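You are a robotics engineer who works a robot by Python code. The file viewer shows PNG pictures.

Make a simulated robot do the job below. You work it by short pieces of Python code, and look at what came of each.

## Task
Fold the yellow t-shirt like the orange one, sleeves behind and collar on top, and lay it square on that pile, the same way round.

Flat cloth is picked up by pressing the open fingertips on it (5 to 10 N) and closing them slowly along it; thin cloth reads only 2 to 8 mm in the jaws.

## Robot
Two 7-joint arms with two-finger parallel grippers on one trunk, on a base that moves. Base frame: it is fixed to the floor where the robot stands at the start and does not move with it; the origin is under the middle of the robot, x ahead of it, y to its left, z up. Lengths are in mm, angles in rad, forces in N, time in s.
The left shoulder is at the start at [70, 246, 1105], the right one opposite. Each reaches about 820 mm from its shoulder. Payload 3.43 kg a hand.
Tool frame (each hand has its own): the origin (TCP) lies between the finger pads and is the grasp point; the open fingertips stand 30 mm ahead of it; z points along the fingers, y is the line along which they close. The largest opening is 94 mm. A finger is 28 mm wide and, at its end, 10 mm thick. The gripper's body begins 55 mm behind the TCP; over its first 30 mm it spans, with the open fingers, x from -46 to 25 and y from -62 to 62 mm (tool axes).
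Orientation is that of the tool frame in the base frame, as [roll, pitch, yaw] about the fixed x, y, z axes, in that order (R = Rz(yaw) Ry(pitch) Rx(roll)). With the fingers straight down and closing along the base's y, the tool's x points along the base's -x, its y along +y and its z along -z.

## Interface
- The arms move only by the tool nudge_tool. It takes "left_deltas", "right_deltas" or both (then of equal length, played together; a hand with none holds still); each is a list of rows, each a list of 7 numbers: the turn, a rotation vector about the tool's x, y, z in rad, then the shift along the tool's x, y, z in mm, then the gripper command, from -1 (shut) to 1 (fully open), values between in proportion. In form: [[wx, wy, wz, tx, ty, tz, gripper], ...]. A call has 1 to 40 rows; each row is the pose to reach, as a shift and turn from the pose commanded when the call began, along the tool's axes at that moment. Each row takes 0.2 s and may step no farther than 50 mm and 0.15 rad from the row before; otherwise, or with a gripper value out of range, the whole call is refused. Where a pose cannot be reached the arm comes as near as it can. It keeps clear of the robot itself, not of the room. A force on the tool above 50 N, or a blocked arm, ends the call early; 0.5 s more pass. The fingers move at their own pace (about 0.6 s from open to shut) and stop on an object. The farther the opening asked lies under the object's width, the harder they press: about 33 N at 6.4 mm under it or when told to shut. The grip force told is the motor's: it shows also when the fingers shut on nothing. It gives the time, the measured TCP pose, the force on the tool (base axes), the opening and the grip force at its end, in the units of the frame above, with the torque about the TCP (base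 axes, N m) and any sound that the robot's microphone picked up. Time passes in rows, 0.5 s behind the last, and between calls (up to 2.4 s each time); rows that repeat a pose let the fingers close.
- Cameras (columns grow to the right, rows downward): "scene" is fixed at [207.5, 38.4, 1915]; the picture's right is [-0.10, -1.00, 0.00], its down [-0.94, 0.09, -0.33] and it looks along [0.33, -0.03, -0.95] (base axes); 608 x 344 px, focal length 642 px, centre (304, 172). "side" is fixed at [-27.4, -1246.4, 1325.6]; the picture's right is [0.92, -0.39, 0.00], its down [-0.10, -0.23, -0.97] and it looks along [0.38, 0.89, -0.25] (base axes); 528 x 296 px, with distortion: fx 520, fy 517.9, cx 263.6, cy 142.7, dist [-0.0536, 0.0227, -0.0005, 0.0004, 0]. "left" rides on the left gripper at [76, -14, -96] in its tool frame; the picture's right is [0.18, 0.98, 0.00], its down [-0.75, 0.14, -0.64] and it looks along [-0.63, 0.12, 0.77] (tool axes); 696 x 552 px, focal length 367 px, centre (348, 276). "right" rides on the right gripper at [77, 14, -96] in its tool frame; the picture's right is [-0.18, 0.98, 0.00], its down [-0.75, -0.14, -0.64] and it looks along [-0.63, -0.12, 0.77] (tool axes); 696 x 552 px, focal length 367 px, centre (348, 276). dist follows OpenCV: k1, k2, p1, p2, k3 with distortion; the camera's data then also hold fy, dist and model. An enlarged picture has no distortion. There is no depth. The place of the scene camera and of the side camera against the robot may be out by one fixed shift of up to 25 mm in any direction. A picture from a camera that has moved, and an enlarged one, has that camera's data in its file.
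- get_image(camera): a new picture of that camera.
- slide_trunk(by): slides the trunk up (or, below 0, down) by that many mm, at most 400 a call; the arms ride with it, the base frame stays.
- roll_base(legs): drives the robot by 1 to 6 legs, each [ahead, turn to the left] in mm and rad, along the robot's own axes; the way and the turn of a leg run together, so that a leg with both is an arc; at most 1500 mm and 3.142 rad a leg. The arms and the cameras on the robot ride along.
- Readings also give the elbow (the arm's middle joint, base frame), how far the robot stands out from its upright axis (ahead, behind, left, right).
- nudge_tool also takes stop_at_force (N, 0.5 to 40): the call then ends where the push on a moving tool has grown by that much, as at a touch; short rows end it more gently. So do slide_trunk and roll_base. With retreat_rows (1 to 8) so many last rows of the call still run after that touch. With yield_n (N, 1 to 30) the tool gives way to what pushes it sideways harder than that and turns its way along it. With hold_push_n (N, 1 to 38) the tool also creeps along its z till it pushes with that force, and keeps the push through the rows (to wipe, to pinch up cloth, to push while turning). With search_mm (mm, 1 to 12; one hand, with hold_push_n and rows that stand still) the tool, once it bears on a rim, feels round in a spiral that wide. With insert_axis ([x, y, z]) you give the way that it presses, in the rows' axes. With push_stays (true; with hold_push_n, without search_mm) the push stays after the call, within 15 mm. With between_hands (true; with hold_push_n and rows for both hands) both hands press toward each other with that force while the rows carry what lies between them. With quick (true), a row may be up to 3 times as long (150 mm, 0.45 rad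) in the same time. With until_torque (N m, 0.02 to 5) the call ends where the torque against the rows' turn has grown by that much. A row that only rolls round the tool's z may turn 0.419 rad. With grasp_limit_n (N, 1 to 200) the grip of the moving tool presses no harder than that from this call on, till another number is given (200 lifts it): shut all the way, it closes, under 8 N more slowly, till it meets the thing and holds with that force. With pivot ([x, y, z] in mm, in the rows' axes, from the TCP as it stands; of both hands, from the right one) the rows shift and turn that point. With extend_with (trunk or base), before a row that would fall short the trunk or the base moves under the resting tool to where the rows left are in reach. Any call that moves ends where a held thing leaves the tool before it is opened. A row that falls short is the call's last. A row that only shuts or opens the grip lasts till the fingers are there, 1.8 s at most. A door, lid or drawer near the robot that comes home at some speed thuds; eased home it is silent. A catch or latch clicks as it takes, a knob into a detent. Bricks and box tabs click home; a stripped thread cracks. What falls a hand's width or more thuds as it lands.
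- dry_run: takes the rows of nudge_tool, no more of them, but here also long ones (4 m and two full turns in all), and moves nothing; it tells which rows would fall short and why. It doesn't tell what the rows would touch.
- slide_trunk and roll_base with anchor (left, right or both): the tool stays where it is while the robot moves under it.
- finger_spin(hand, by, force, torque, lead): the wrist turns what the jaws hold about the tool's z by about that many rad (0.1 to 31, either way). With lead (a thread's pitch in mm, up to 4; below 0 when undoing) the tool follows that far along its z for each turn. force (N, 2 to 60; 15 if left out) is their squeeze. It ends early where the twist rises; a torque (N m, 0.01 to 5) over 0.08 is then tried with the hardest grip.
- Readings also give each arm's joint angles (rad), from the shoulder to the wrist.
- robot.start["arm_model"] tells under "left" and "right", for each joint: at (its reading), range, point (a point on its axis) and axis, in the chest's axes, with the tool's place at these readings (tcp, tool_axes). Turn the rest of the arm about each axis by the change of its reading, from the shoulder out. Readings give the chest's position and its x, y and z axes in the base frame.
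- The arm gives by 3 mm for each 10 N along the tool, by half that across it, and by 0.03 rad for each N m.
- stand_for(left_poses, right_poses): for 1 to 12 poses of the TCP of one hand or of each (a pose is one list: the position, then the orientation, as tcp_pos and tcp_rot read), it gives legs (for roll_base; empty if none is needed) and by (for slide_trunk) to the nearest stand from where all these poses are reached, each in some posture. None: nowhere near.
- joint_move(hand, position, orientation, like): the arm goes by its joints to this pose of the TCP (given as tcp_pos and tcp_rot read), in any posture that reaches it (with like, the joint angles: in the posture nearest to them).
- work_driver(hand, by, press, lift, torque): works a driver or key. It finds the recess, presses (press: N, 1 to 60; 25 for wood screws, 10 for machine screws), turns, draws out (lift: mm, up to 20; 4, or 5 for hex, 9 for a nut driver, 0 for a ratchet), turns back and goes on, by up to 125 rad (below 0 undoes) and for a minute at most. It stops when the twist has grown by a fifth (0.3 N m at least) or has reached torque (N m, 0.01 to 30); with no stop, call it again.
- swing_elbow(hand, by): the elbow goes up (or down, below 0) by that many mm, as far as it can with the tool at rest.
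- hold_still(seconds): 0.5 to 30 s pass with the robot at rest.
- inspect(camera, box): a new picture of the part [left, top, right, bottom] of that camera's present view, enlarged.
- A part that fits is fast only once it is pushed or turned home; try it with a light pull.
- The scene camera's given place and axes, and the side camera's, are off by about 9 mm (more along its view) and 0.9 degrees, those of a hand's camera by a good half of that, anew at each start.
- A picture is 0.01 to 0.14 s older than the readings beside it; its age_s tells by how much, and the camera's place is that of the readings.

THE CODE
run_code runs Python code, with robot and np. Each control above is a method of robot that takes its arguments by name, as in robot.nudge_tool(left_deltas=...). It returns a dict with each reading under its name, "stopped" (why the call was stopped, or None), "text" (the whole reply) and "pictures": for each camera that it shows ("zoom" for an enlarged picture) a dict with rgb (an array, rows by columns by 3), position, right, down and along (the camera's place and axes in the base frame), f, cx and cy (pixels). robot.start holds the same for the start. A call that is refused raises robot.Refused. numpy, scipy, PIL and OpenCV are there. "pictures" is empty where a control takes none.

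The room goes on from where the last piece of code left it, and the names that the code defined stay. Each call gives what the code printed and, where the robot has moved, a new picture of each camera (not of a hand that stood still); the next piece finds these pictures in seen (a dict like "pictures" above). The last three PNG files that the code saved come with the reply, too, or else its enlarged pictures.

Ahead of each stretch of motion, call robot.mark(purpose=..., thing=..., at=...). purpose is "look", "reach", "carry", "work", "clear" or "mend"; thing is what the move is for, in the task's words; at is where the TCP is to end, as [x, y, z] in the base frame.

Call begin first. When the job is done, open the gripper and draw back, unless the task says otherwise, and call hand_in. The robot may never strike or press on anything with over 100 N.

Request:
begin()

```text
The code runs in /workdir/runs/start0.
clock: 0.0
left_tcp_pos: [520.4, 180.7, 1052.0]
left_tcp_rot: [3.142, 0.0, -3.142]
left_contact_force: [0.0, 0.0, 0.0]
left_moment: [0.0, 0.0, 0.0]
left_grip_width: 93.9
left_grasp_force: 0.0
left_joint angles: [2.733, 0.003, 0.183, 1.614, 0.29, -1.33, 0.578]
left_elbow: [212.0, 242.0, 1359.0]
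right_tcp_pos: [377.2, -193.6, 1031.0]
right_tcp_rot: [3.142, 0.0, 3.142]
right_contact_force: [0.0, 0.0, 0.0]
right_moment: [0.0, 0.0, 0.0]
right_grip_width: 93.9
right_grasp_force: 0.1
right_joint angles: [2.698, 0.878, 0.759, 2.222, 1.7, 1.616, -2.635]
right_elbow: [175.0, -456.0, 1277.0]
trunk travel left (down, up): [-685.0, 155.0]
robot x, y, heading: [-0.0, 1.6, -0.005]
stands out: [580.0, 270.0, 310.0, 530.0]
chest position: [0.1, -0.0, 1104.7]
chest axes: [[1.0, 0.0, -0.0001], [0.0, 1.0, 0.0001], [0.0001, -0.0001, 1.0]]
at 0 s; pictures: scene, right, left, side
```

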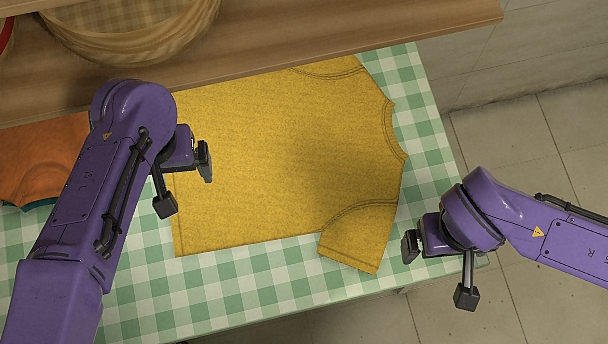

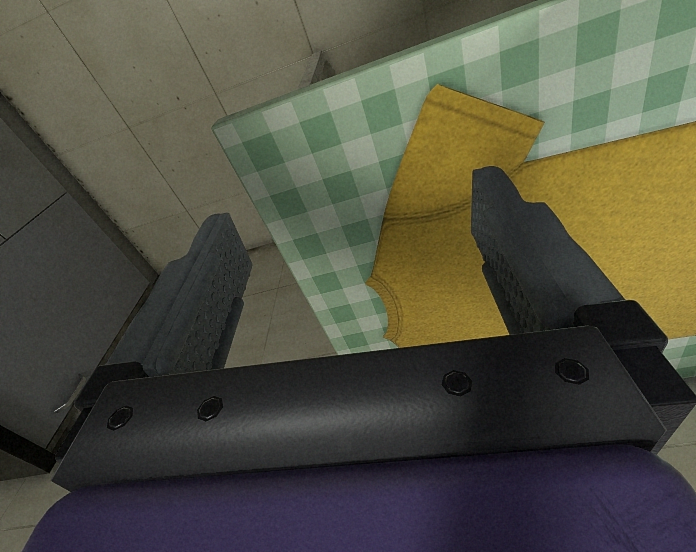

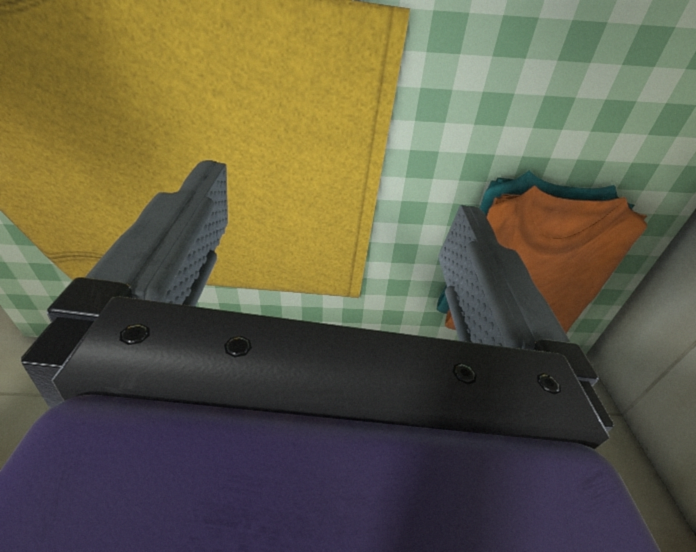

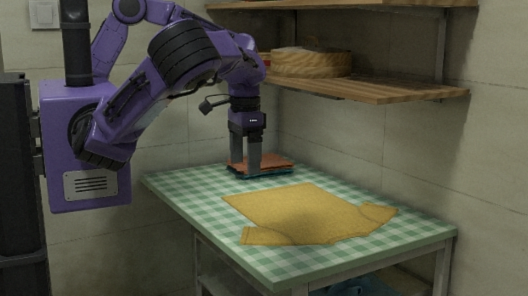

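```python
from PIL import Image
import json
print(robot.start.keys())
print(robot.start['arm_model'])
for k,p in robot.start['pictures'].items():
    print(k,{a:(b if a!='rgb' else b.shape) for a,b in p.items()})
def save(p,name,scale=1):
    im=Image.fromarray(p['rgb'] if isinstance(p,dict) else p)
    if scale!=1: im=im.resize((int(im.width*scale),int(im.height*scale)),Image.LANCZOS)
    im.save(name)
z1=robot.inspect(camera='scene',box=[0,0,608,344]);print(z1.keys())
save(z1['pictures']['zoom'],'a.png')
z2=robot.inspect(camera='side',box=[130,120,470,296])
save(z2['pictures']['zoom'],'b.png')
z3=robot.inspect(camera='left',box=[420,150,680,360])
save(z3['pictures']['zoom'],'c.png')
for z in (z1,z2,z3):
    print({a:(b if a!='rgb' else b.shape) for a,b in z['pictures']['zoom'].items()})
```

```text
dict_keys(['stopped', 'text', 'clock', 'left_tcp_pos', 'left_tcp_rot', 'left_contact_force', 'left_moment', 'left_grip_width', 'left_grasp_force', 'left_joint angles', 'left_elbow', 'right_tcp_pos', 'right_tcp_rot', 'right_contact_force', 'right_moment', 'right_grip_width', 'right_grasp_force', 'right_joint angles', 'right_elbow', 'trunk travel left (down, up)', 'robot x, y, heading', 'stands out', 'chest position', 'chest axes', 'pictures', 'arm_model'])
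{'left': {'at': [2.73371, 0.00349, 0.18326, 1.61443, 0.29025, -1.33064, 0.57718], 'range': [[-1.15192, 2.96706], [-0.40143, 2.56563], [-2.56563, 2.56563], [0.03491, 2.51327], [-2.86234, 2.86234], [-2.86234, 2.86234], [-3.00197, 3.00197]], 'point': [[69.9, 177.1, 0.1], [69.9, 246.4, 0.1], [104.3, 246.7, 79.8], [211.5, 242.0, 254.3], [319.1, 222.3, 235.1], [520.3, 180.9, 137.5], [520.3, 180.9, 82.5]], 'axis': [[0.0, -1.0, 0.0001], [-0.918, 0.0, 0.3966], [-0.3966, -0.0035, -0.918], [0.166, 0.9832, -0.0755], [-0.8847, 0.1823, 0.4291], [-0.4722, -0.7257, 0.5004], [0.0006, -0.0001, 1.0]], 'slides': [False, False, False, False, False, False, False], 'tcp': [520.2, 180.9, -52.5], 'tool_axes': [[-1.0, 0.0, 0.0006], [0.0, 1.0, 0.0001], [-0.0006, 0.0001, -1.0]]}, 'right': {'at': [2.6988, 0.8786, 0.75904, 2.2218, 1.70013, 1.61652, -2.63457], 'range': [[-1.15192, 2.96706], [-0.40143, 2.56563], [-2.56563, 2.56563], [0.03491, 2.51327], [-2.86234, 2.86234], [-2.86234, 2.86234], [-3.00197, 3.00197]], 'point': [[69.9, -177.0, 0.1], [69.9, -246.2, 0.1], [93.6, -313.1, 50.2], [175.2, -456.1, 172.1], [254.9, -379.0, 165.6], [376.9, -193.4, 116.5], [376.9, -193.4, 61.5]], 'axis': [[0.0, -1.0, 0.0001], [0.9036, 0.0, -0.4284], [0.2734, -0.7698, 0.5768], [-0.3826, 0.4631, 0.7995], [0.5364, 0.8159, -0.2159], [-0.4204, 0.7571, -0.5], [-0.0001, 0.0001, -1.0]], 'slides': [False, False, False, False, False, False, False], 'tcp': [376.9, -193.4, -73.5], 'tool_axes': [[-1.0, 0.0001, 0.0001], [0.0001, 1.0, 0.0001], [-0.0001, 0.0001, -1.0]]}}
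scene {'position': array([ 207.5,   38.4, 1915. ]), 'right': array([-0.0954, -0.9954,  0.    ]), 'down': array([-0.9409,  0.0902, -0.3266]), 'along': array([ 0.3251, -0.0312, -0.9452]), 'f': 641.9, 'cx': 304.0, 'cy': 172.0, 'age_s': 0.03, 'rgb': (344, 608, 3)}
right {'position': array([ 300.7, -179.4, 1127.7]), 'right': array([1.843e-01, 9.829e-01, 9.000e-04]), 'down': array([ 0.7537, -0.142 ,  0.6416]), 'along': array([ 0.6307, -0.1176, -0.767 ]), 'f': 366.7, 'cx': 348.0, 'cy': 276.0, 'age_s': 0.019, 'rgb': (552, 696, 3)}
left {'position': array([ 443.5,  166.3, 1148.5]), 'right': array([-0.1839,  0.9829,  0.001 ]), 'down': array([0.754 , 0.1404, 0.6416]), 'along': array([ 0.6305,  0.1188, -0.767 ]), 'f': 366.7, 'cx': 348.0, 'cy': 276.0, 'age_s': 0.035, 'rgb': (552, 696, 3)}
side {'position': array([  -27.4, -1246.4,  1325.6]), 'right': array([ 0.9191, -0.3941,  0.    ]), 'down': array([-0.0978, -0.2281, -0.9687]), 'along': array([ 0.3817,  0.8903, -0.2482]), 'f': 520.0, 'cx': 263.6, 'cy': 142.7, 'fy': 517.9, 'dist': array([-0.0536,  0.0227, -0.0005,  0.0004,  0.    ]), 'model': 'radial', 'age_s': 0.032, 'rgb': (296, 528, 3)}
dict_keys(['stopped', 'text', '1.00 times; it has an f, cx and cy of its own', 'pictures'])
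{'position': array([ 207.5,   38.4, 1915. ]), 'right': array([-0.0954, -0.9954,  0.    ]), 'down': array([-0.9409,  0.0902, -0.3266]), 'along': array([ 0.3251, -0.0312, -0.9452]), 'f': 641.9, 'cx': 304.0, 'cy': 172.0, 'age_s': 0.03, 'rgb': (344, 608, 3)}
{'position': array([  -27.4, -1246.4,  1325.6]), 'right': array([ 0.9191, -0.3941,  0.    ]), 'down': array([-0.0978, -0.2281, -0.9687]), 'along': array([ 0.3817,  0.8903, -0.2482]), 'f': 799.0, 'cx': 207.0, 'cy': 54.2, 'age_s': 0.032, 'rgb': (296, 528, 3)}
{'position': array([ 443.5,  166.3, 1148.5]), 'right': array([-0.1839,  0.9829,  0.001 ]), 'down': array([0.754 , 0.1404, 0.6416]), 'along': array([ 0.6305,  0.1188, -0.767 ]), 'f': 963.9, 'cx': -183.0, 'cy': 331.2, 'age_s': 0.035, 'rgb': (552, 696, 3)}
at 0 s; pictures: a.png, b.png, c.png
```

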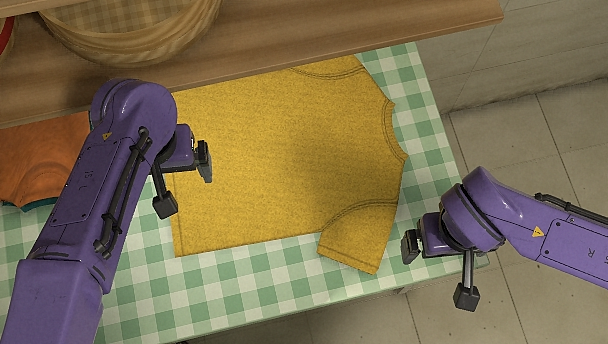

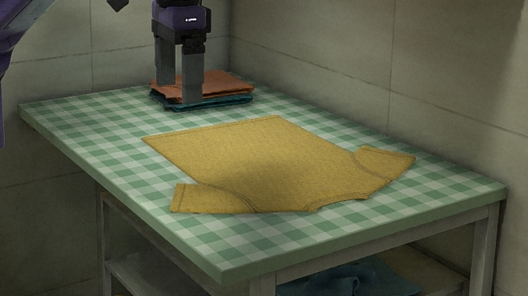

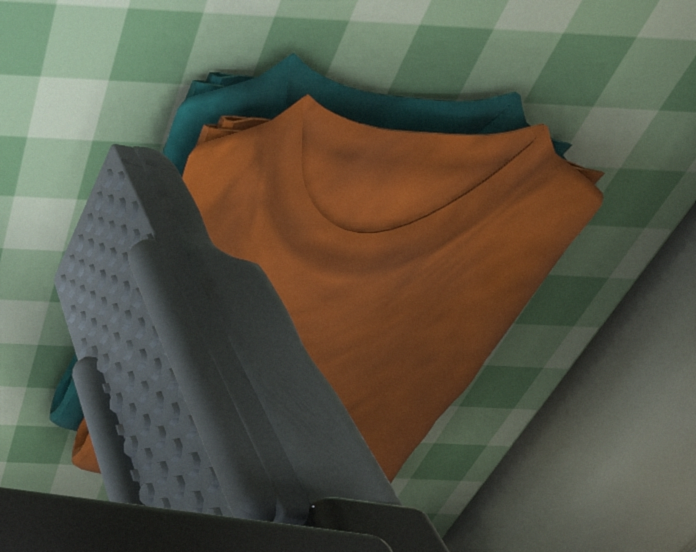

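```python
def insp(cam,box,name,scale=1):
    z=robot.inspect(camera=cam,box=box)['pictures']['zoom']
    save(z,name,scale); return z
zs1=insp('scene',[300,40,460,200],'a.png',2)
zs2=insp('scene',[0,90,200,230],'b.png',2)
zs3=insp('side',[200,140,310,200],'c.png',2)
```

```text
at 0 s; pictures: a.png, b.png, c.png
```

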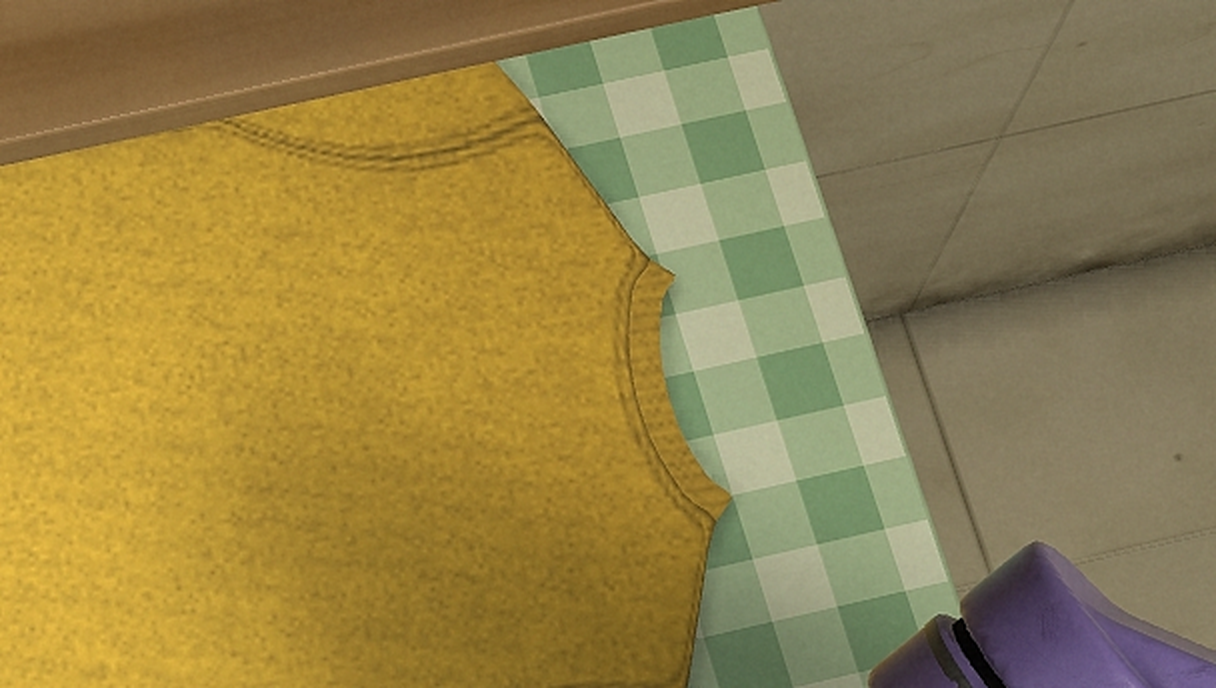

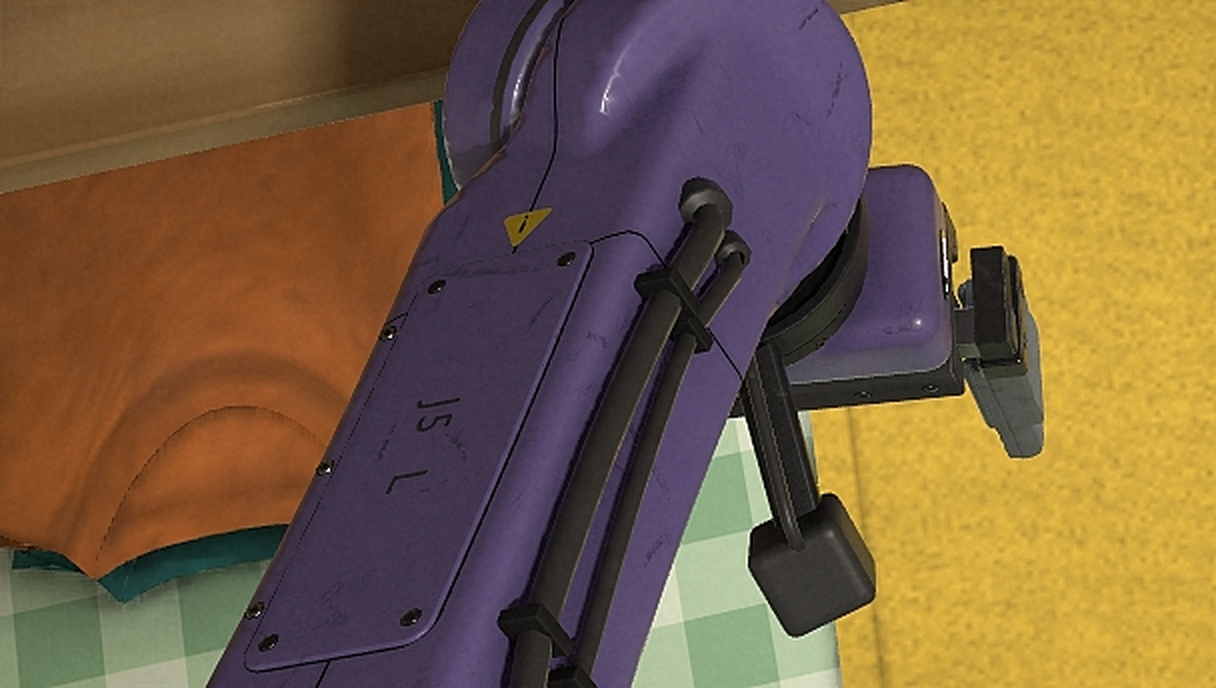

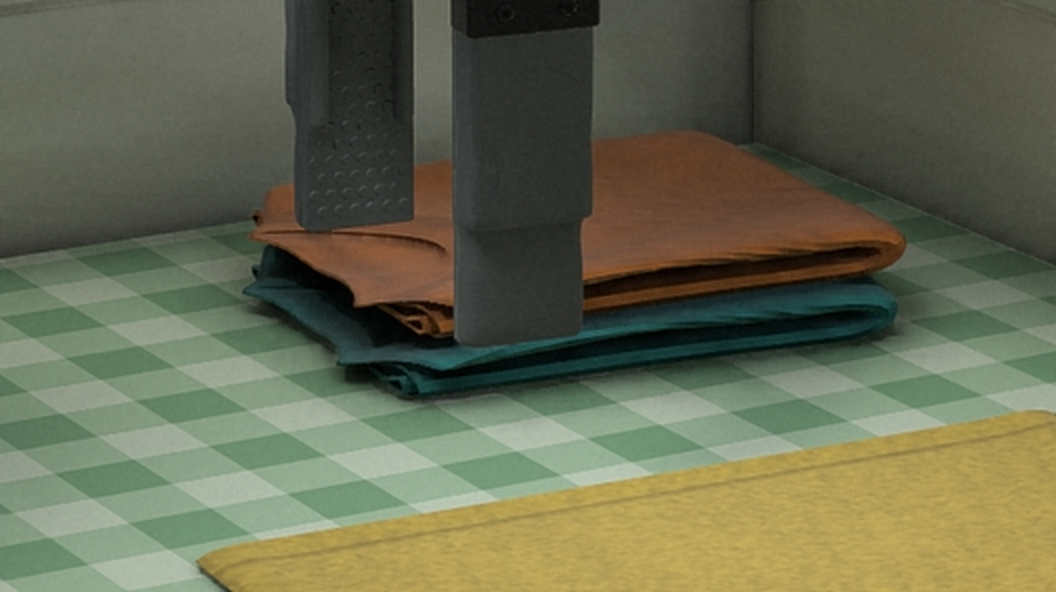

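```python
import cv2
from scipy.spatial.transform import Rotation as Rot
S0=robot.start['pictures']
def ray(p,u,v):
    if 'dist' in p and p.get('dist') is not None:
        K=np.array([[p['f'],0,p['cx']],[0,p.get('fy',p['f']),p['cy']],[0,0,1]])
        x,y=cv2.undistortPoints(np.array([[[u,v]]],float),K,np.array(p['dist']))[0,0]
    else:
        x,y=(u-p['cx'])/p['f'],(v-p['cy'])/p['f']
    d=np.array(p['along'])+x*np.array(p['right'])+y*np.array(p['down'])
    return np.array(p['position'],float),d/np.linalg.norm(d)
def onz(p,u,v,z):
    o,d=ray(p,u,v); return o+d*(z-o[2])/d[2]
def tri(*obs):
    A=np.zeros((3,3));b=np.zeros(3);rs=[]
    for p,u,v in obs:
        o,d=ray(p,u,v);M=np.eye(3)-np.outer(d,d);A+=M;b+=M@o;rs.append((o,M))
    X=np.linalg.solve(A,b)
    return X.round(1),[round(float(np.linalg.norm(M@(X-o))),1) for o,M in rs]
def proj(p,X):
    X=np.atleast_2d(X)-np.array(p['position'])
    x=X@np.array(p['right']);y=X@np.array(p['down']);z=X@np.array(p['along'])
    x=x/z;y=y/z
    if p.get('dist') is not None:
        k1,k2,p1,p2,k3=p['dist'];r2=x*x+y*y;s=1+k1*r2+k2*r2*r2+k3*r2**3
        x,y=x*s+2*p1*x*y+p2*(r2+2*x*x),y*s+p1*(r2+2*y*y)+2*p2*x*y
    return np.stack([p['cx']+p['f']*x,p['cy']+p.get('fy',p['f'])*y],1)
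sc,sd,L0,R0=S0['scene'],S0['side'],S0['left'],S0['right']
print('hem near',tri((sc,176,257),(L0,409,8),(sd,222,197)),tri((sc,176,257),(L0,409,8)))
print('hem far',tri((L0,362,297),(sd,311,182)))
print('sleeve near in',tri((sc,318,253),(R0,544,122),(sd,243,227)),tri((sc,318,253),(R0,544,122)))
print('sleeve near out',tri((sc,376,274),(R0,438,85),(sd,240,243)),tri((sc,376,274),(R0,438,85)))
print('table corner',tri((R0,214,124),(sd,273,283)))
save(sd,'a.png',2.5)
save(sc,'b.png',2.2)
```

```text
hem near (array([463.1, 236.6, 749. ]), [13.3, 12.7, 1.7]) (array([454.7, 227. , 810.5]), [11.7, 11.7])
hem far (array([799.2, 255.8, 751.2]), [5.3, 5.3])
sleeve near in (array([447.3,  -9.3, 748.7]), [2.2, 4.1, 5.9]) (array([448.6, -10.8, 754.4]), [0.8, 0.8])
sleeve near out (array([ 397.2, -111.3,  752.3]), [2.6, 0.7, 2.8]) (array([ 399.3, -111.6,  748.6]), [1.1, 1.1])
table corner (array([ 389.5, -329.7,  754.6]), [1.8, 1.8])
at 0 s; pictures: a.png, b.png
```

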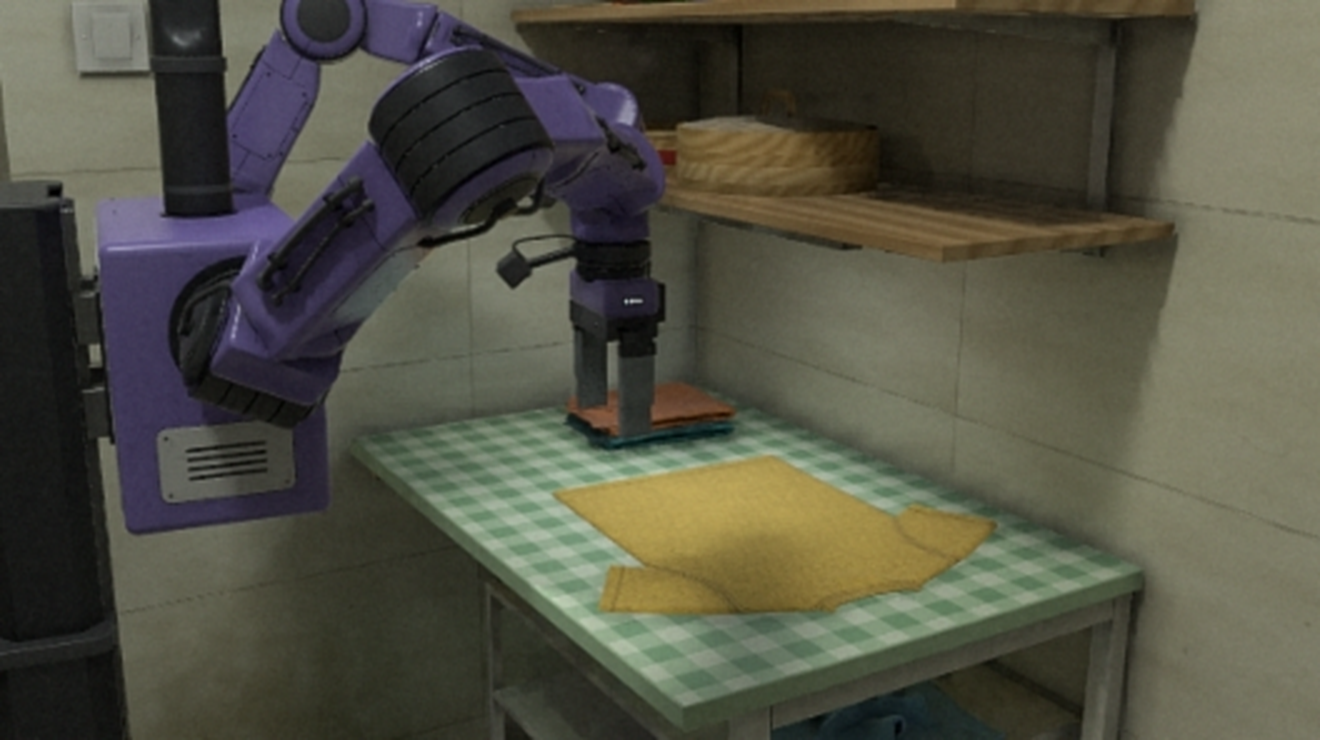

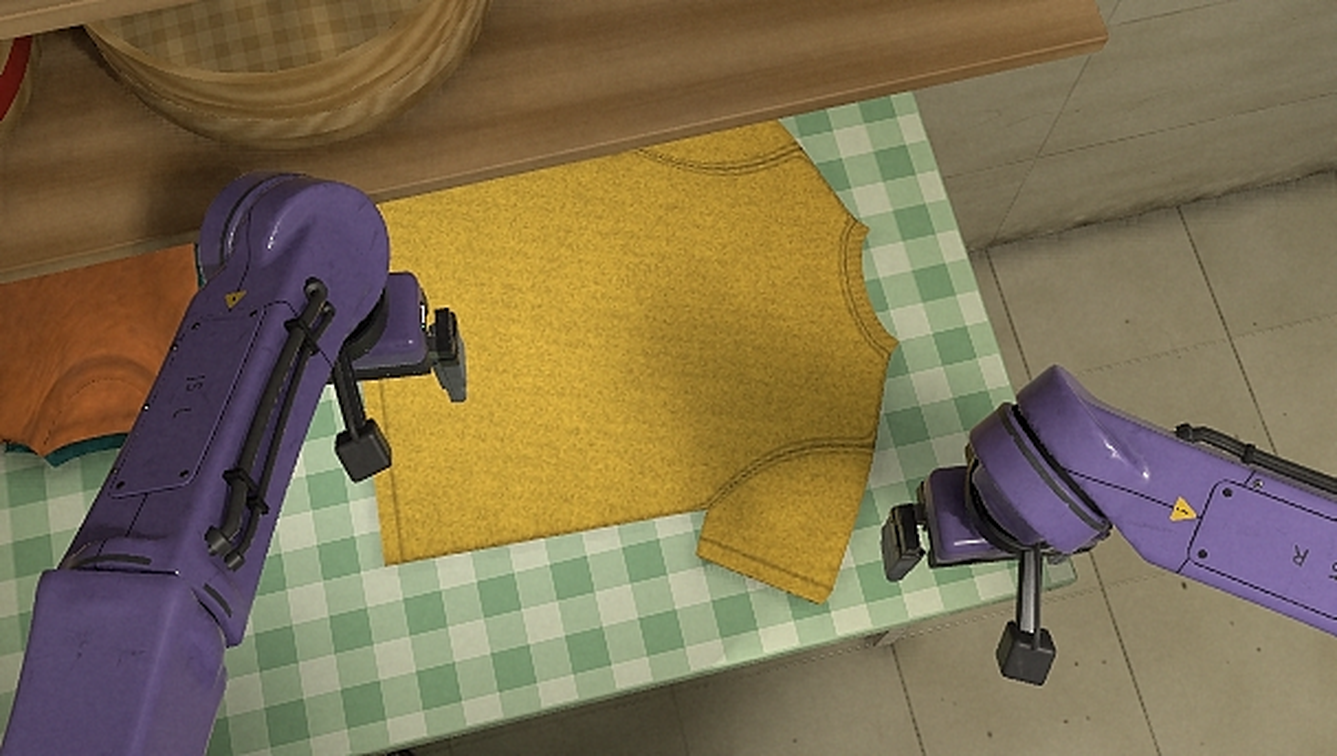

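```python
print('shelf corner top',tri((sc,1107/2.2,36/2.2),(sd,943/2.5,249/2.5)))
zsh=tri((sc,1107/2.2,36/2.2),(sd,943/2.5,249/2.5))[0][2]
print('shelf edge',onz(sc,0,255/2.2,zsh),onz(sc,400/2.2,180/2.2,zsh),onz(sc,1107/2.2,36/2.2,zsh))
def ortho(p,z,x0=250,x1=1050,y0=-400,y1=750,s=1.0,grid=True):
    # image: up = +x, left = +y
    ys=np.arange(y1,y0,-1/s);xs=np.arange(x1,x0,-1/s)
    Y,X=np.meshgrid(ys,xs)
    P=np.stack([X.ravel(),Y.ravel(),np.full(X.size,z)],1)
    uv=proj(p,P).astype(np.float32)
    dep=(P-np.array(p['position']))@np.array(p['along'])
    uv[dep<10]=-100
    im=cv2.remap(p['rgb'],uv[:,0].reshape(X.shape)-0.5,uv[:,1].reshape(X.shape)-0.5,cv2.INTER_CUBIC)
    im=np.ascontiguousarray(im)
    if grid:
        for x in range(int(np.ceil(x0/100)*100),int(x1),100):
            r=int((x1-x)*s);cv2.line(im,(0,r),(im.shape[1],r),(255,255,255),1);cv2.putText(im,str(x),(2,r-2),0,0.45,(255,0,0),1)
        for y in range(int(np.ceil(y0/100)*100),int(y1),100):
            c=int((y1-y)*s);cv2.line(im,(c,0),(c,im.shape[0]),(255,255,255),1);cv2.putText(im,str(y),(c+2,12),0,0.45,(255,0,0),1)
    return im
save(ortho(sc,750),'a.png');save(ortho(z2['pictures']['zoom'],750),'b.png');save(ortho(L0,750),'c.png')
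```

```text
shelf corner top (array([ 671.9, -283.3, 1133.6]), [7.6, 7.6])
shelf edge [ 593.22921369  406.93920331 1133.6       ] [ 620.60857736  164.90596383 1133.6       ] [ 679.96967289 -288.18017592 1133.6       ]
at 0 s; pictures: a.png, b.png, c.png
```

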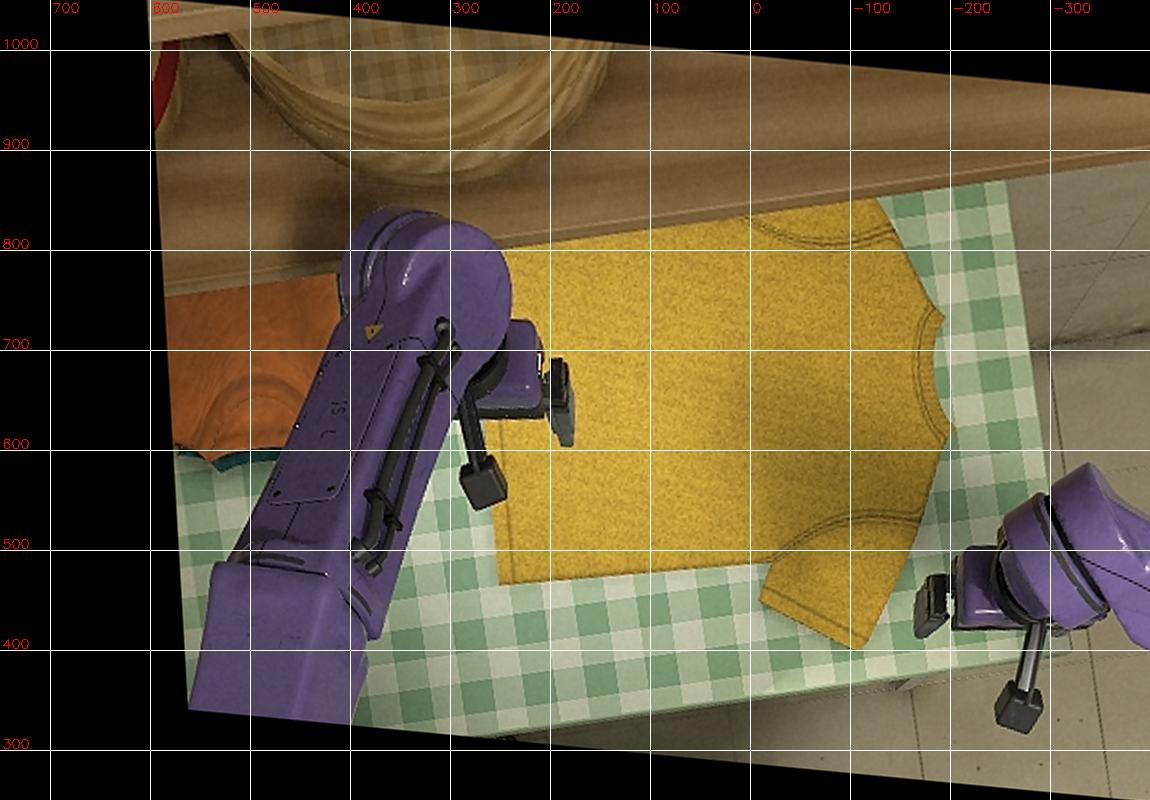

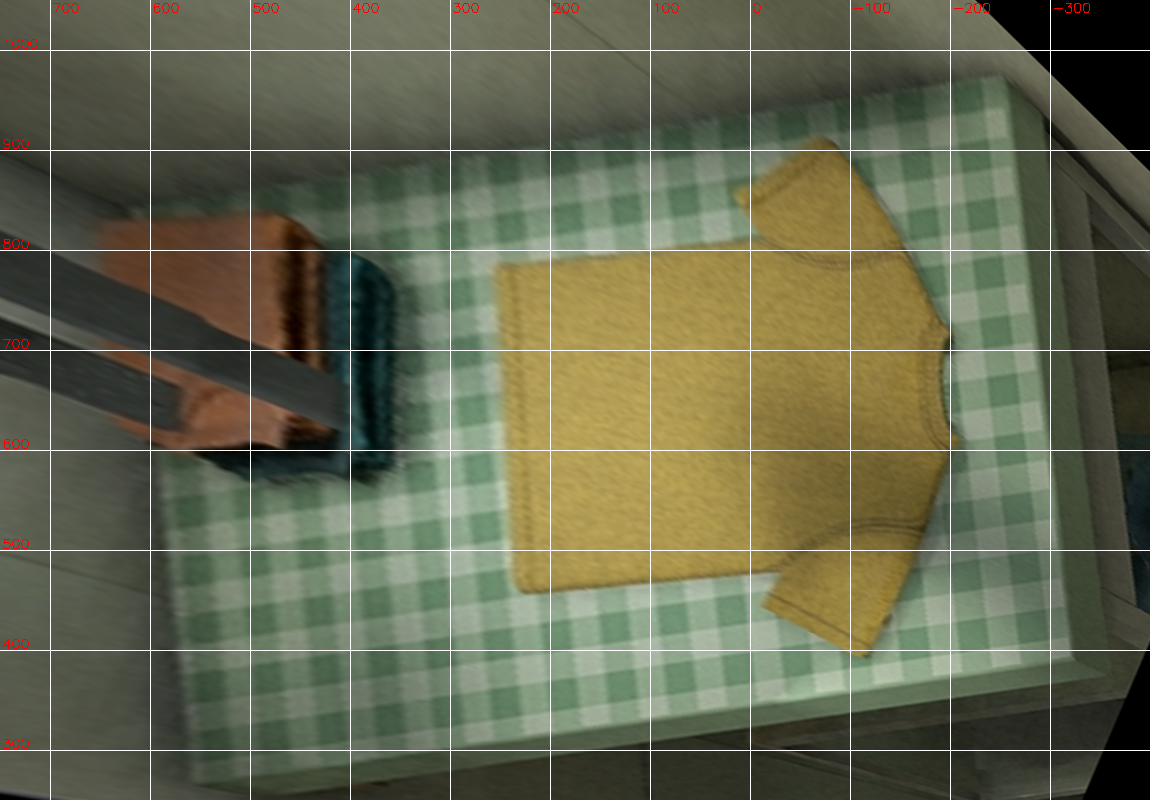

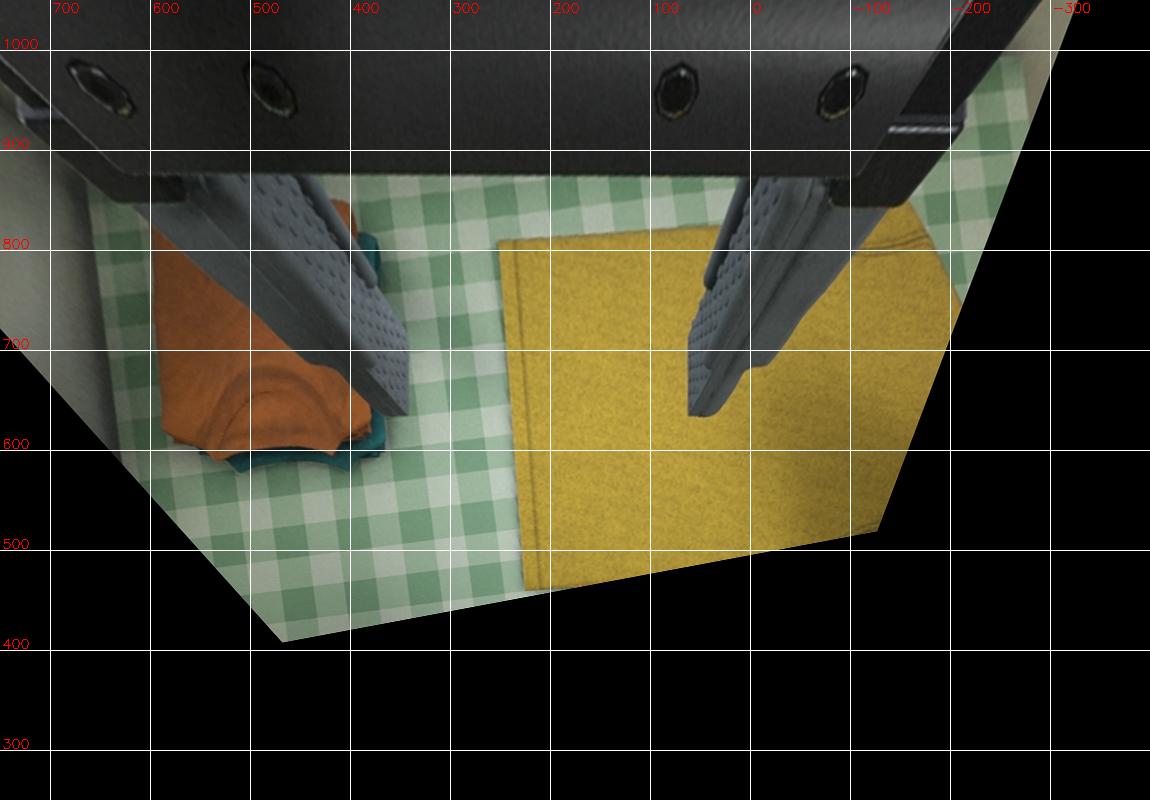

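```python
zr1=insp('right',[400,60,580,200],'a.png',1.5)
zr2=insp('right',[330,240,450,360],'b.png',1.5)
zl1=insp('left',[130,140,290,320],'c.png',1.5)
```

```text
at 0 s; pictures: a.png, b.png, c.png
```

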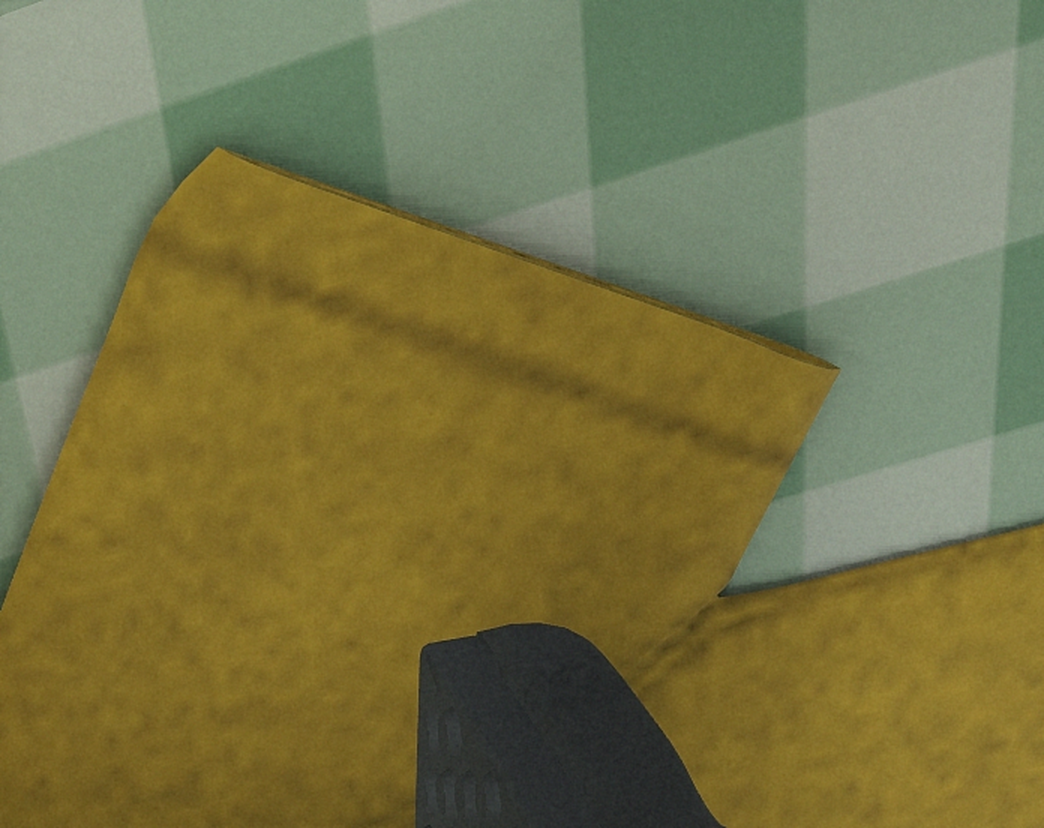

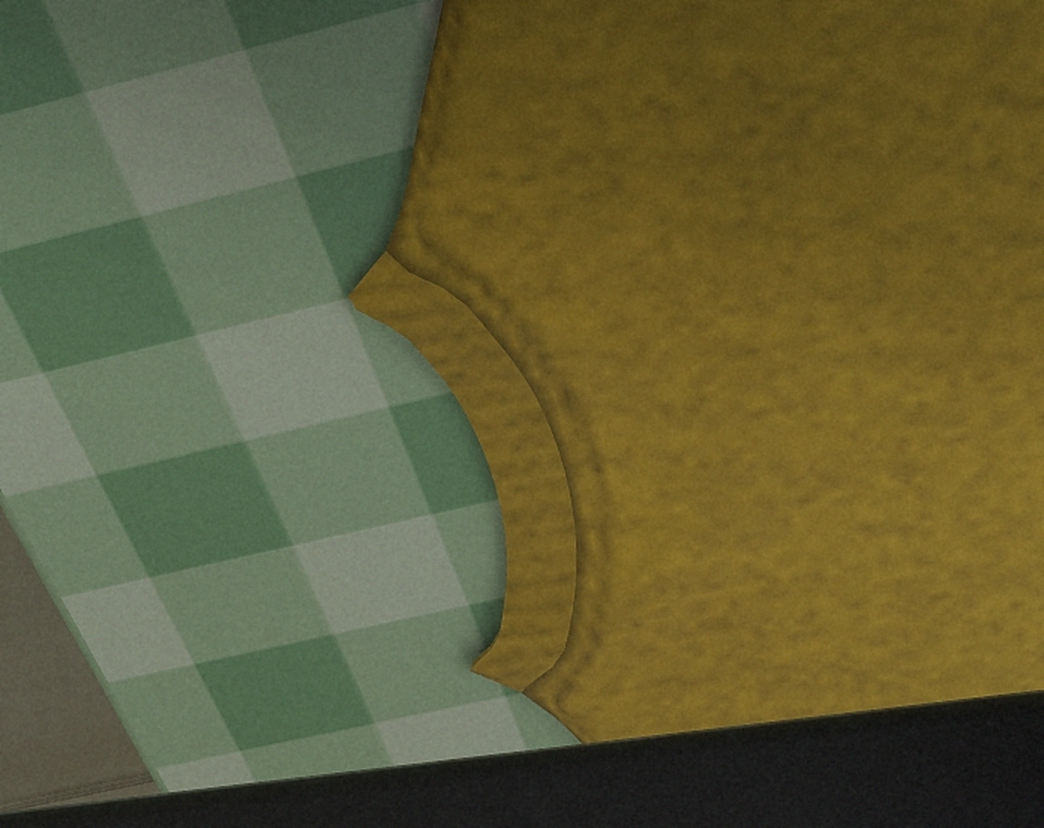

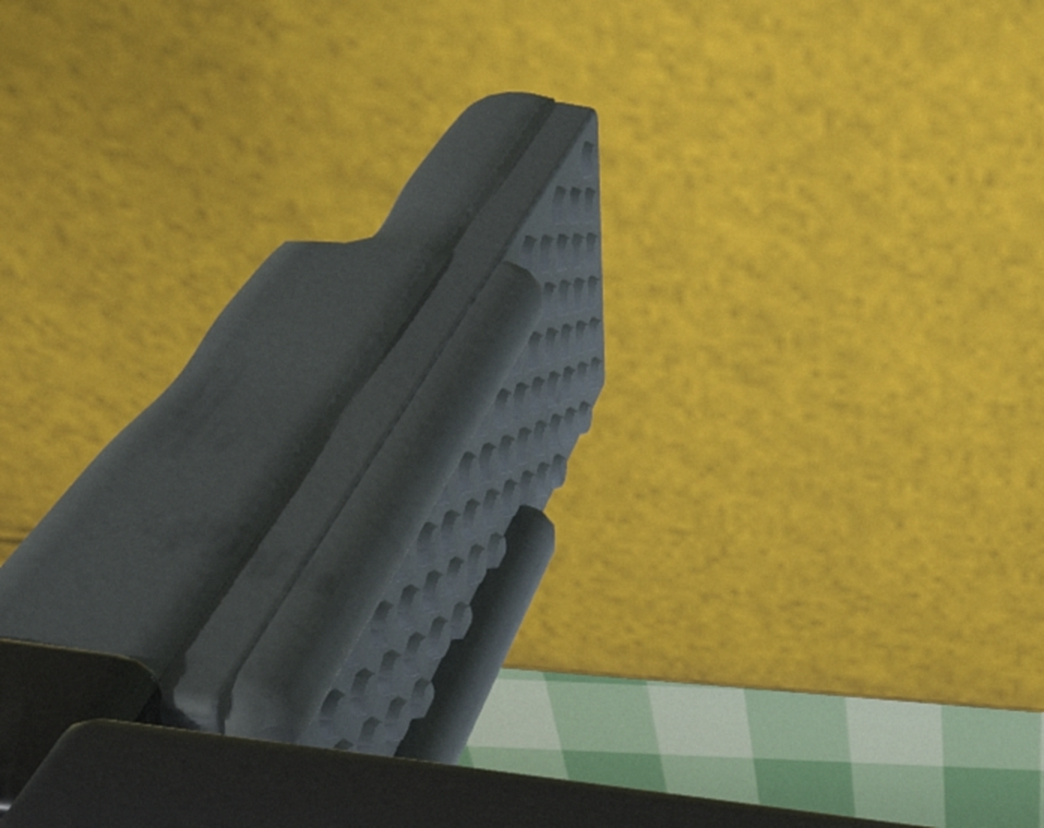

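```python
from scipy.optimize import least_squares
from scipy import ndimage as ndi
def feat(rgb):
    a=np.log(cv2.GaussianBlur(rgb.astype(np.float32),(0,0),0.7)+3)
    return a[...,1]-0.5*(a[...,0]+a[...,2])
def clothmask(p,z=750):
    rgb=cv2.GaussianBlur(p['rgb'].astype(np.float32),(0,0),1.0)
    R,G,B=rgb[...,0],rgb[...,1],rgb[...,2]
    m=(G>R*1.0)&(G>B*1.04)&(G>55)&(B>0.55*G)&(R>0.5*G)
    H,W=m.shape
    v,u=np.mgrid[:H,:W]
    P=pix2plane(p,u.ravel()+.5,v.ravel()+.5,z).reshape(H,W,3)
    c,s=np.cos(0.125),np.sin(0.125)
    a=P[...,0]*c+P[...,1]*s;b=-P[...,0]*s+P[...,1]*c
    m&=(a>365)&(a<915)&(b>-350)&(b<490)
    m=ndi.binary_opening(m,iterations=2);m=ndi.binary_erosion(m,iterations=2)
    return m,P
def pixdirs(p,u,v):
    if p.get('dist') is not None:
        K=np.array([[p['f'],0,p['cx']],[0,p.get('fy',p['f']),p['cy']],[0,0,1]])
        xy=cv2.undistortPoints(np.stack([u,v],1).astype(float)[:,None],K,np.array(p['dist']))[:,0];x,y=xy[:,0],xy[:,1]
    else: x,y=(u-p['cx'])/p['f'],(v-p['cy'])/p['f']
    return np.array(p['along'])[None]+x[:,None]*np.array(p['right'])[None]+y[:,None]*np.array(p['down'])[None]
def pix2plane(p,u,v,z):
    d=pixdirs(p,u,v);o=np.array(p['position'])
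    return o+d*((z-o[2])/d[:,2])[:,None]
sdz=z2['pictures']['zoom']
out=[]
for nm,p in (('sc',sc),('sd',sdz),('L',L0),('R',R0)):
    m,P=clothmask(p);f=feat(p['rgb'])
    X=P[m];F=f[m]-f[m].mean()
    res=[]
    for ax in (0,1):
        best=(0,)
        idx=np.random.RandomState(0).choice(len(F),min(5000,len(F)),replace=False)
        for th in np.arange(0.08,0.18,0.004):
            a=X[idx,0]*np.cos(th+ax*np.pi/2)+X[idx,1]*np.sin(th+ax*np.pi/2)
            for Pp in np.arange(58,85,0.25):
                cc=np.mean(F[idx]*np.exp(2j*np.pi*a/Pp))
                if abs(cc)>best[0]: best=(abs(cc),th,Pp,np.angle(cc))
        res.append(np.round(best,3))
    print(nm,m.sum(),res)
    im=p['rgb'].copy();im[~m]//=3;out.append(cv2.resize(im,(608,400)))
save(np.vstack([np.hstack(out[:2]),np.hstack(out[2:])]),'a.png')
```

```text
sc 27287 [array([2.400e-02, 1.400e-01, 6.175e+01, 1.722e+00]), array([ 2.400e-02,  1.360e-01,  6.200e+01, -2.578e+00])]
sd 20046 [array([2.300e-02, 1.440e-01, 5.900e+01, 2.609e+00]), array([2.100e-02, 1.160e-01, 5.875e+01, 2.728e+00])]
L 72492 [array([2.500e-02, 1.280e-01, 6.225e+01, 2.770e-01]), array([2.600e-02, 1.320e-01, 6.275e+01, 1.189e+00])]
R 48001 [array([2.300e-02, 1.320e-01, 6.375e+01, 4.000e-01]), array([ 2.600e-02,  1.360e-01,  6.400e+01, -2.736e+00])]
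at 0 s; pictures: a.png
```

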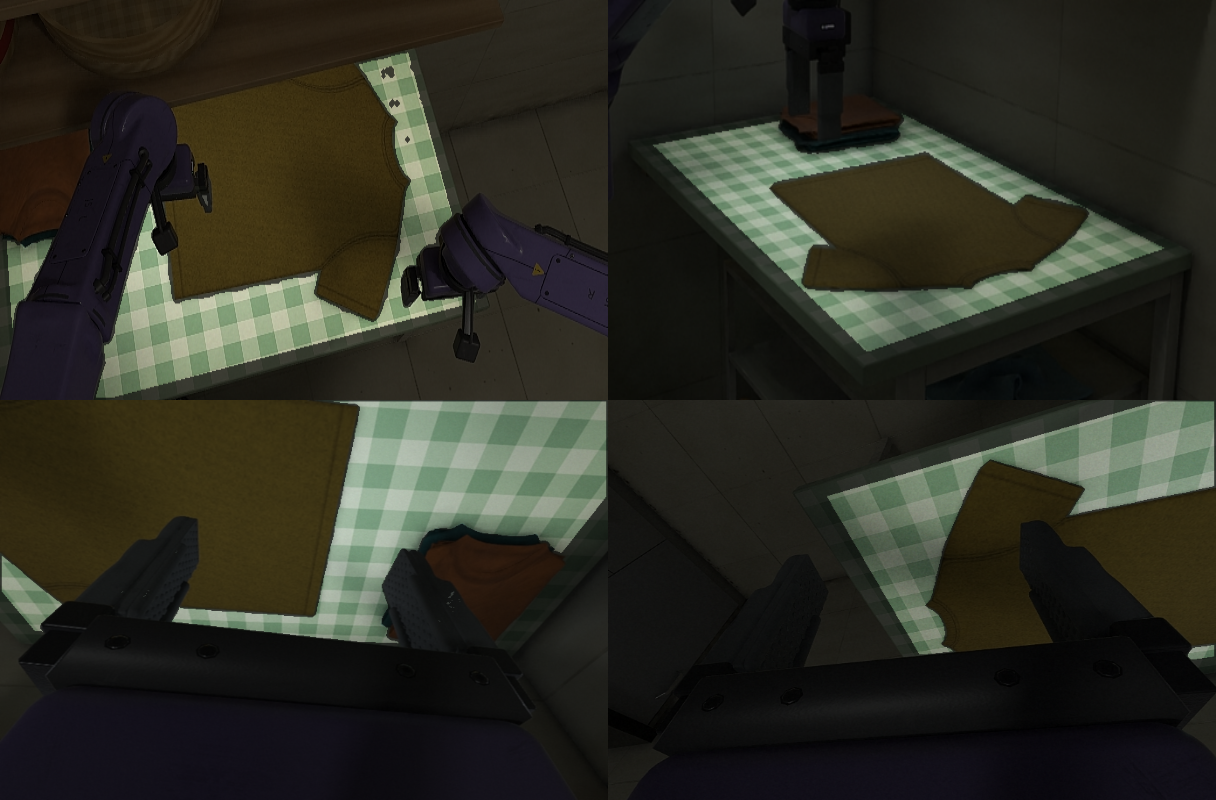

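```python
def corr(p,dr,dt):
    q=dict(p);R=Rot.from_rotvec(dr).as_matrix()
    for k in ('right','down','along'): q[k]=R@np.array(p[k])
    q['position']=np.array(p['position'])+dt
    return q
TH=0.133;PER=62.0
def tab(X,th=None):
    th=TH if th is None else th
    c,s=np.cos(th),np.sin(th);X=np.asarray(X)
    return np.stack([X[...,0]*c+X[...,1]*s,-X[...,0]*s+X[...,1]*c],-1)
def fitcam(p,z=750,per=62.0,ph=None,mask=None,n=6000,verbose=True):
    m,P=clothmask(p,z)
    if mask is not None: m&=mask
    f=feat(p['rgb']);v,u=np.nonzero(m)
    idx=np.random.RandomState(0).choice(len(u),min(n,len(u)),replace=False);u=u[idx];v=v[idx]
    F=f[v,u];F=(F-F.mean())/F.std()
    X=pix2plane(p,u+.5,v+.5,z);cen=X.mean(0)
    # start: scale about centre
    best=(0,)
    for sc_ in np.arange(0.92,1.09,0.005):
      for dth in np.arange(-0.03,0.031,0.005):
        A=tab(X-cen,TH+dth)*sc_
        c=[np.mean(F*np.exp(-2j*np.pi*A[:,i]/per)) for i in (0,1)]
        s_=abs(c[0])+abs(c[1])
        if s_>best[0]: best=(s_,sc_,dth,np.angle(c))
    _,sc_,dth,an=best
    A=tab(X-cen,TH+dth)*sc_+an*per/2/np.pi   # pattern coords: cos peak at 0
    off=np.round((tab(cen)-A.mean(0))/per)*per;A=A+off
    def r0(x): return (tab(pix2plane(corr(p,x[:3],x[3:]),u[:500]+.5,v[:500]+.5,z))-A[:500]).ravel()
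    x=least_squares(r0,np.zeros(6),x_scale=[.01]*3+[10]*3).x
    for k in (0.7,2,4):
        def r(x):
            A=tab(pix2plane(corr(p,x[:3],x[3:]),u+.5,v+.5,z))
            s=np.tanh(k*np.cos(2*np.pi*A/per))
            M=np.stack([s[:,0],s[:,1],s[:,0]*s[:,1],np.ones(len(u))],1)
            return M@np.linalg.lstsq(M,F,rcond=None)[0]-F
        o=least_squares(r,x,x_scale=[.01]*3+[10]*3,loss='soft_l1',f_scale=0.3);x=o.x
    if verbose: print('rms',np.sqrt(np.mean(o.fun**2)).round(3),'rot deg',np.degrees(x[:3]).round(2),'shift',x[3:].round(1))
    return corr(p,x[:3],x[3:]),x
fits={}
for nm,p in (('sc',sc),('sd',sdz),('L',L0),('R',R0)):
    print(nm,end=' ');fits[nm]=fitcam(p)
print('hem near',tab(onz(fits['sc'][0],175.5,257,752)),tab(onz(fits['L'][0],409,8,752)),tab(onz(fits['sd'][0],141,138,752)))
print('sleeve',tab(onz(fits['sc'][0],376,274,752)),tab(onz(fits['R'][0],438,85,752)),tab(onz(fits['sd'][0],170,212,752)))
```

```text
sc rms 0.261 rot deg [-0.03 -0.49 -0.38] shift [-28.8  24.4  -1.5]
sd rms 0.294 rot deg [ 0.52 -0.48 -0.18] shift [-26.5 -69.7   3.7]
L rms 0.237 rot deg [-0.28 -0.32  0.2 ] shift [ -5.  -10.6  -5. ]
R rms 0.271 rot deg [-0.4  -0.4  -0.14] shift [-17.7  34.1 -13.4]
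hem near [480.8103137  210.55206581] [479.89173903 148.43822195] [483.74562407 155.0980232 ]
sleeve [ 364.91120196 -138.58427453] [ 364.6384084  -132.53697609] [ 361.81138577 -199.77811801]
at 0 s; pictures: none, as the robot has not moved
```

```python
def Rm(rpy): return Rot.from_euler('xyz',rpy).as_matrix()
st=robot.start
RL,pL=Rm(st['left_tcp_rot']),np.array(st['left_tcp_pos']);RR,pR=Rm(st['right_tcp_rot']),np.array(st['right_tcp_pos'])
tips=np.array([[14,-47,30],[-14,-47,30],[14,47,30],[-14,47,30]],float)
print(proj(zl1,pL+tips@RL.T)*1.5)
print(proj(z3['pictures']['zoom'],pL+tips@RL.T))
print(proj(zr1,pR+tips@RR.T)*1.5)
print(proj(zs3,pR+tips@RR.T)*2)
print(proj(zs2,pL+tips@RL.T)*2)
zr3=insp('right',[170,190,290,330],'a.png',1.5)
print(proj(zr3,pR+tips@RR.T)*1.5)
zr4=insp('right',[450,150,570,290],'b.png',1.5)
print(proj(zr4,pR+tips@RR.T)*1.5)
zs4=insp('scene',[380,190,500,320],'c.png',2)
print(proj(zs4,pR+tips@RR.T)*2)
```

```text
[[ 601.18060269  138.92281989]
 [ 608.51812747  432.73500831]
 [1726.60362536  331.48472384]
 [1610.53766429  583.87580243]]
[[-500.51091571   53.05781597]
 [-496.31785797  220.95796029]
 [ 142.61654927  163.09808229]
 [  76.29019393  307.32796855]]
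[[-1022.8971609    884.10200357]
 [ -875.88671998  1203.27750102]
 [  397.27511827   638.03285651]
 [  388.34871924  1009.54614888]]
[[445.15301604 240.04803905]
 [559.58152788 226.07218744]
 [303.7677972  137.49161333]
 [411.58433797 125.37446299]]
[[1079.20369094  466.9704113 ]
 [1074.33237898  378.62410269]
 [ 762.34392125  495.68414607]
 [ 760.51178679  406.7912905 ]]
[[ 484.51086802  124.5907058 ]
 [ 634.41403149  450.0466154 ]
 [1932.6278588  -126.32034068]
 [1923.52581513  252.50321394]]
[[-1171.48913198   361.1407058 ]
 [-1021.58596851   686.5966154 ]
 [  276.6278588    110.22965932]
 [  267.52581513   489.05321394]]
[[855.51844349 371.47060763]
 [836.29972055 270.92190112]
 [513.19945256 404.4230344 ]
 [497.27314675 303.23688647]]
at 0 s; pictures: a.png, b.png, c.png
```

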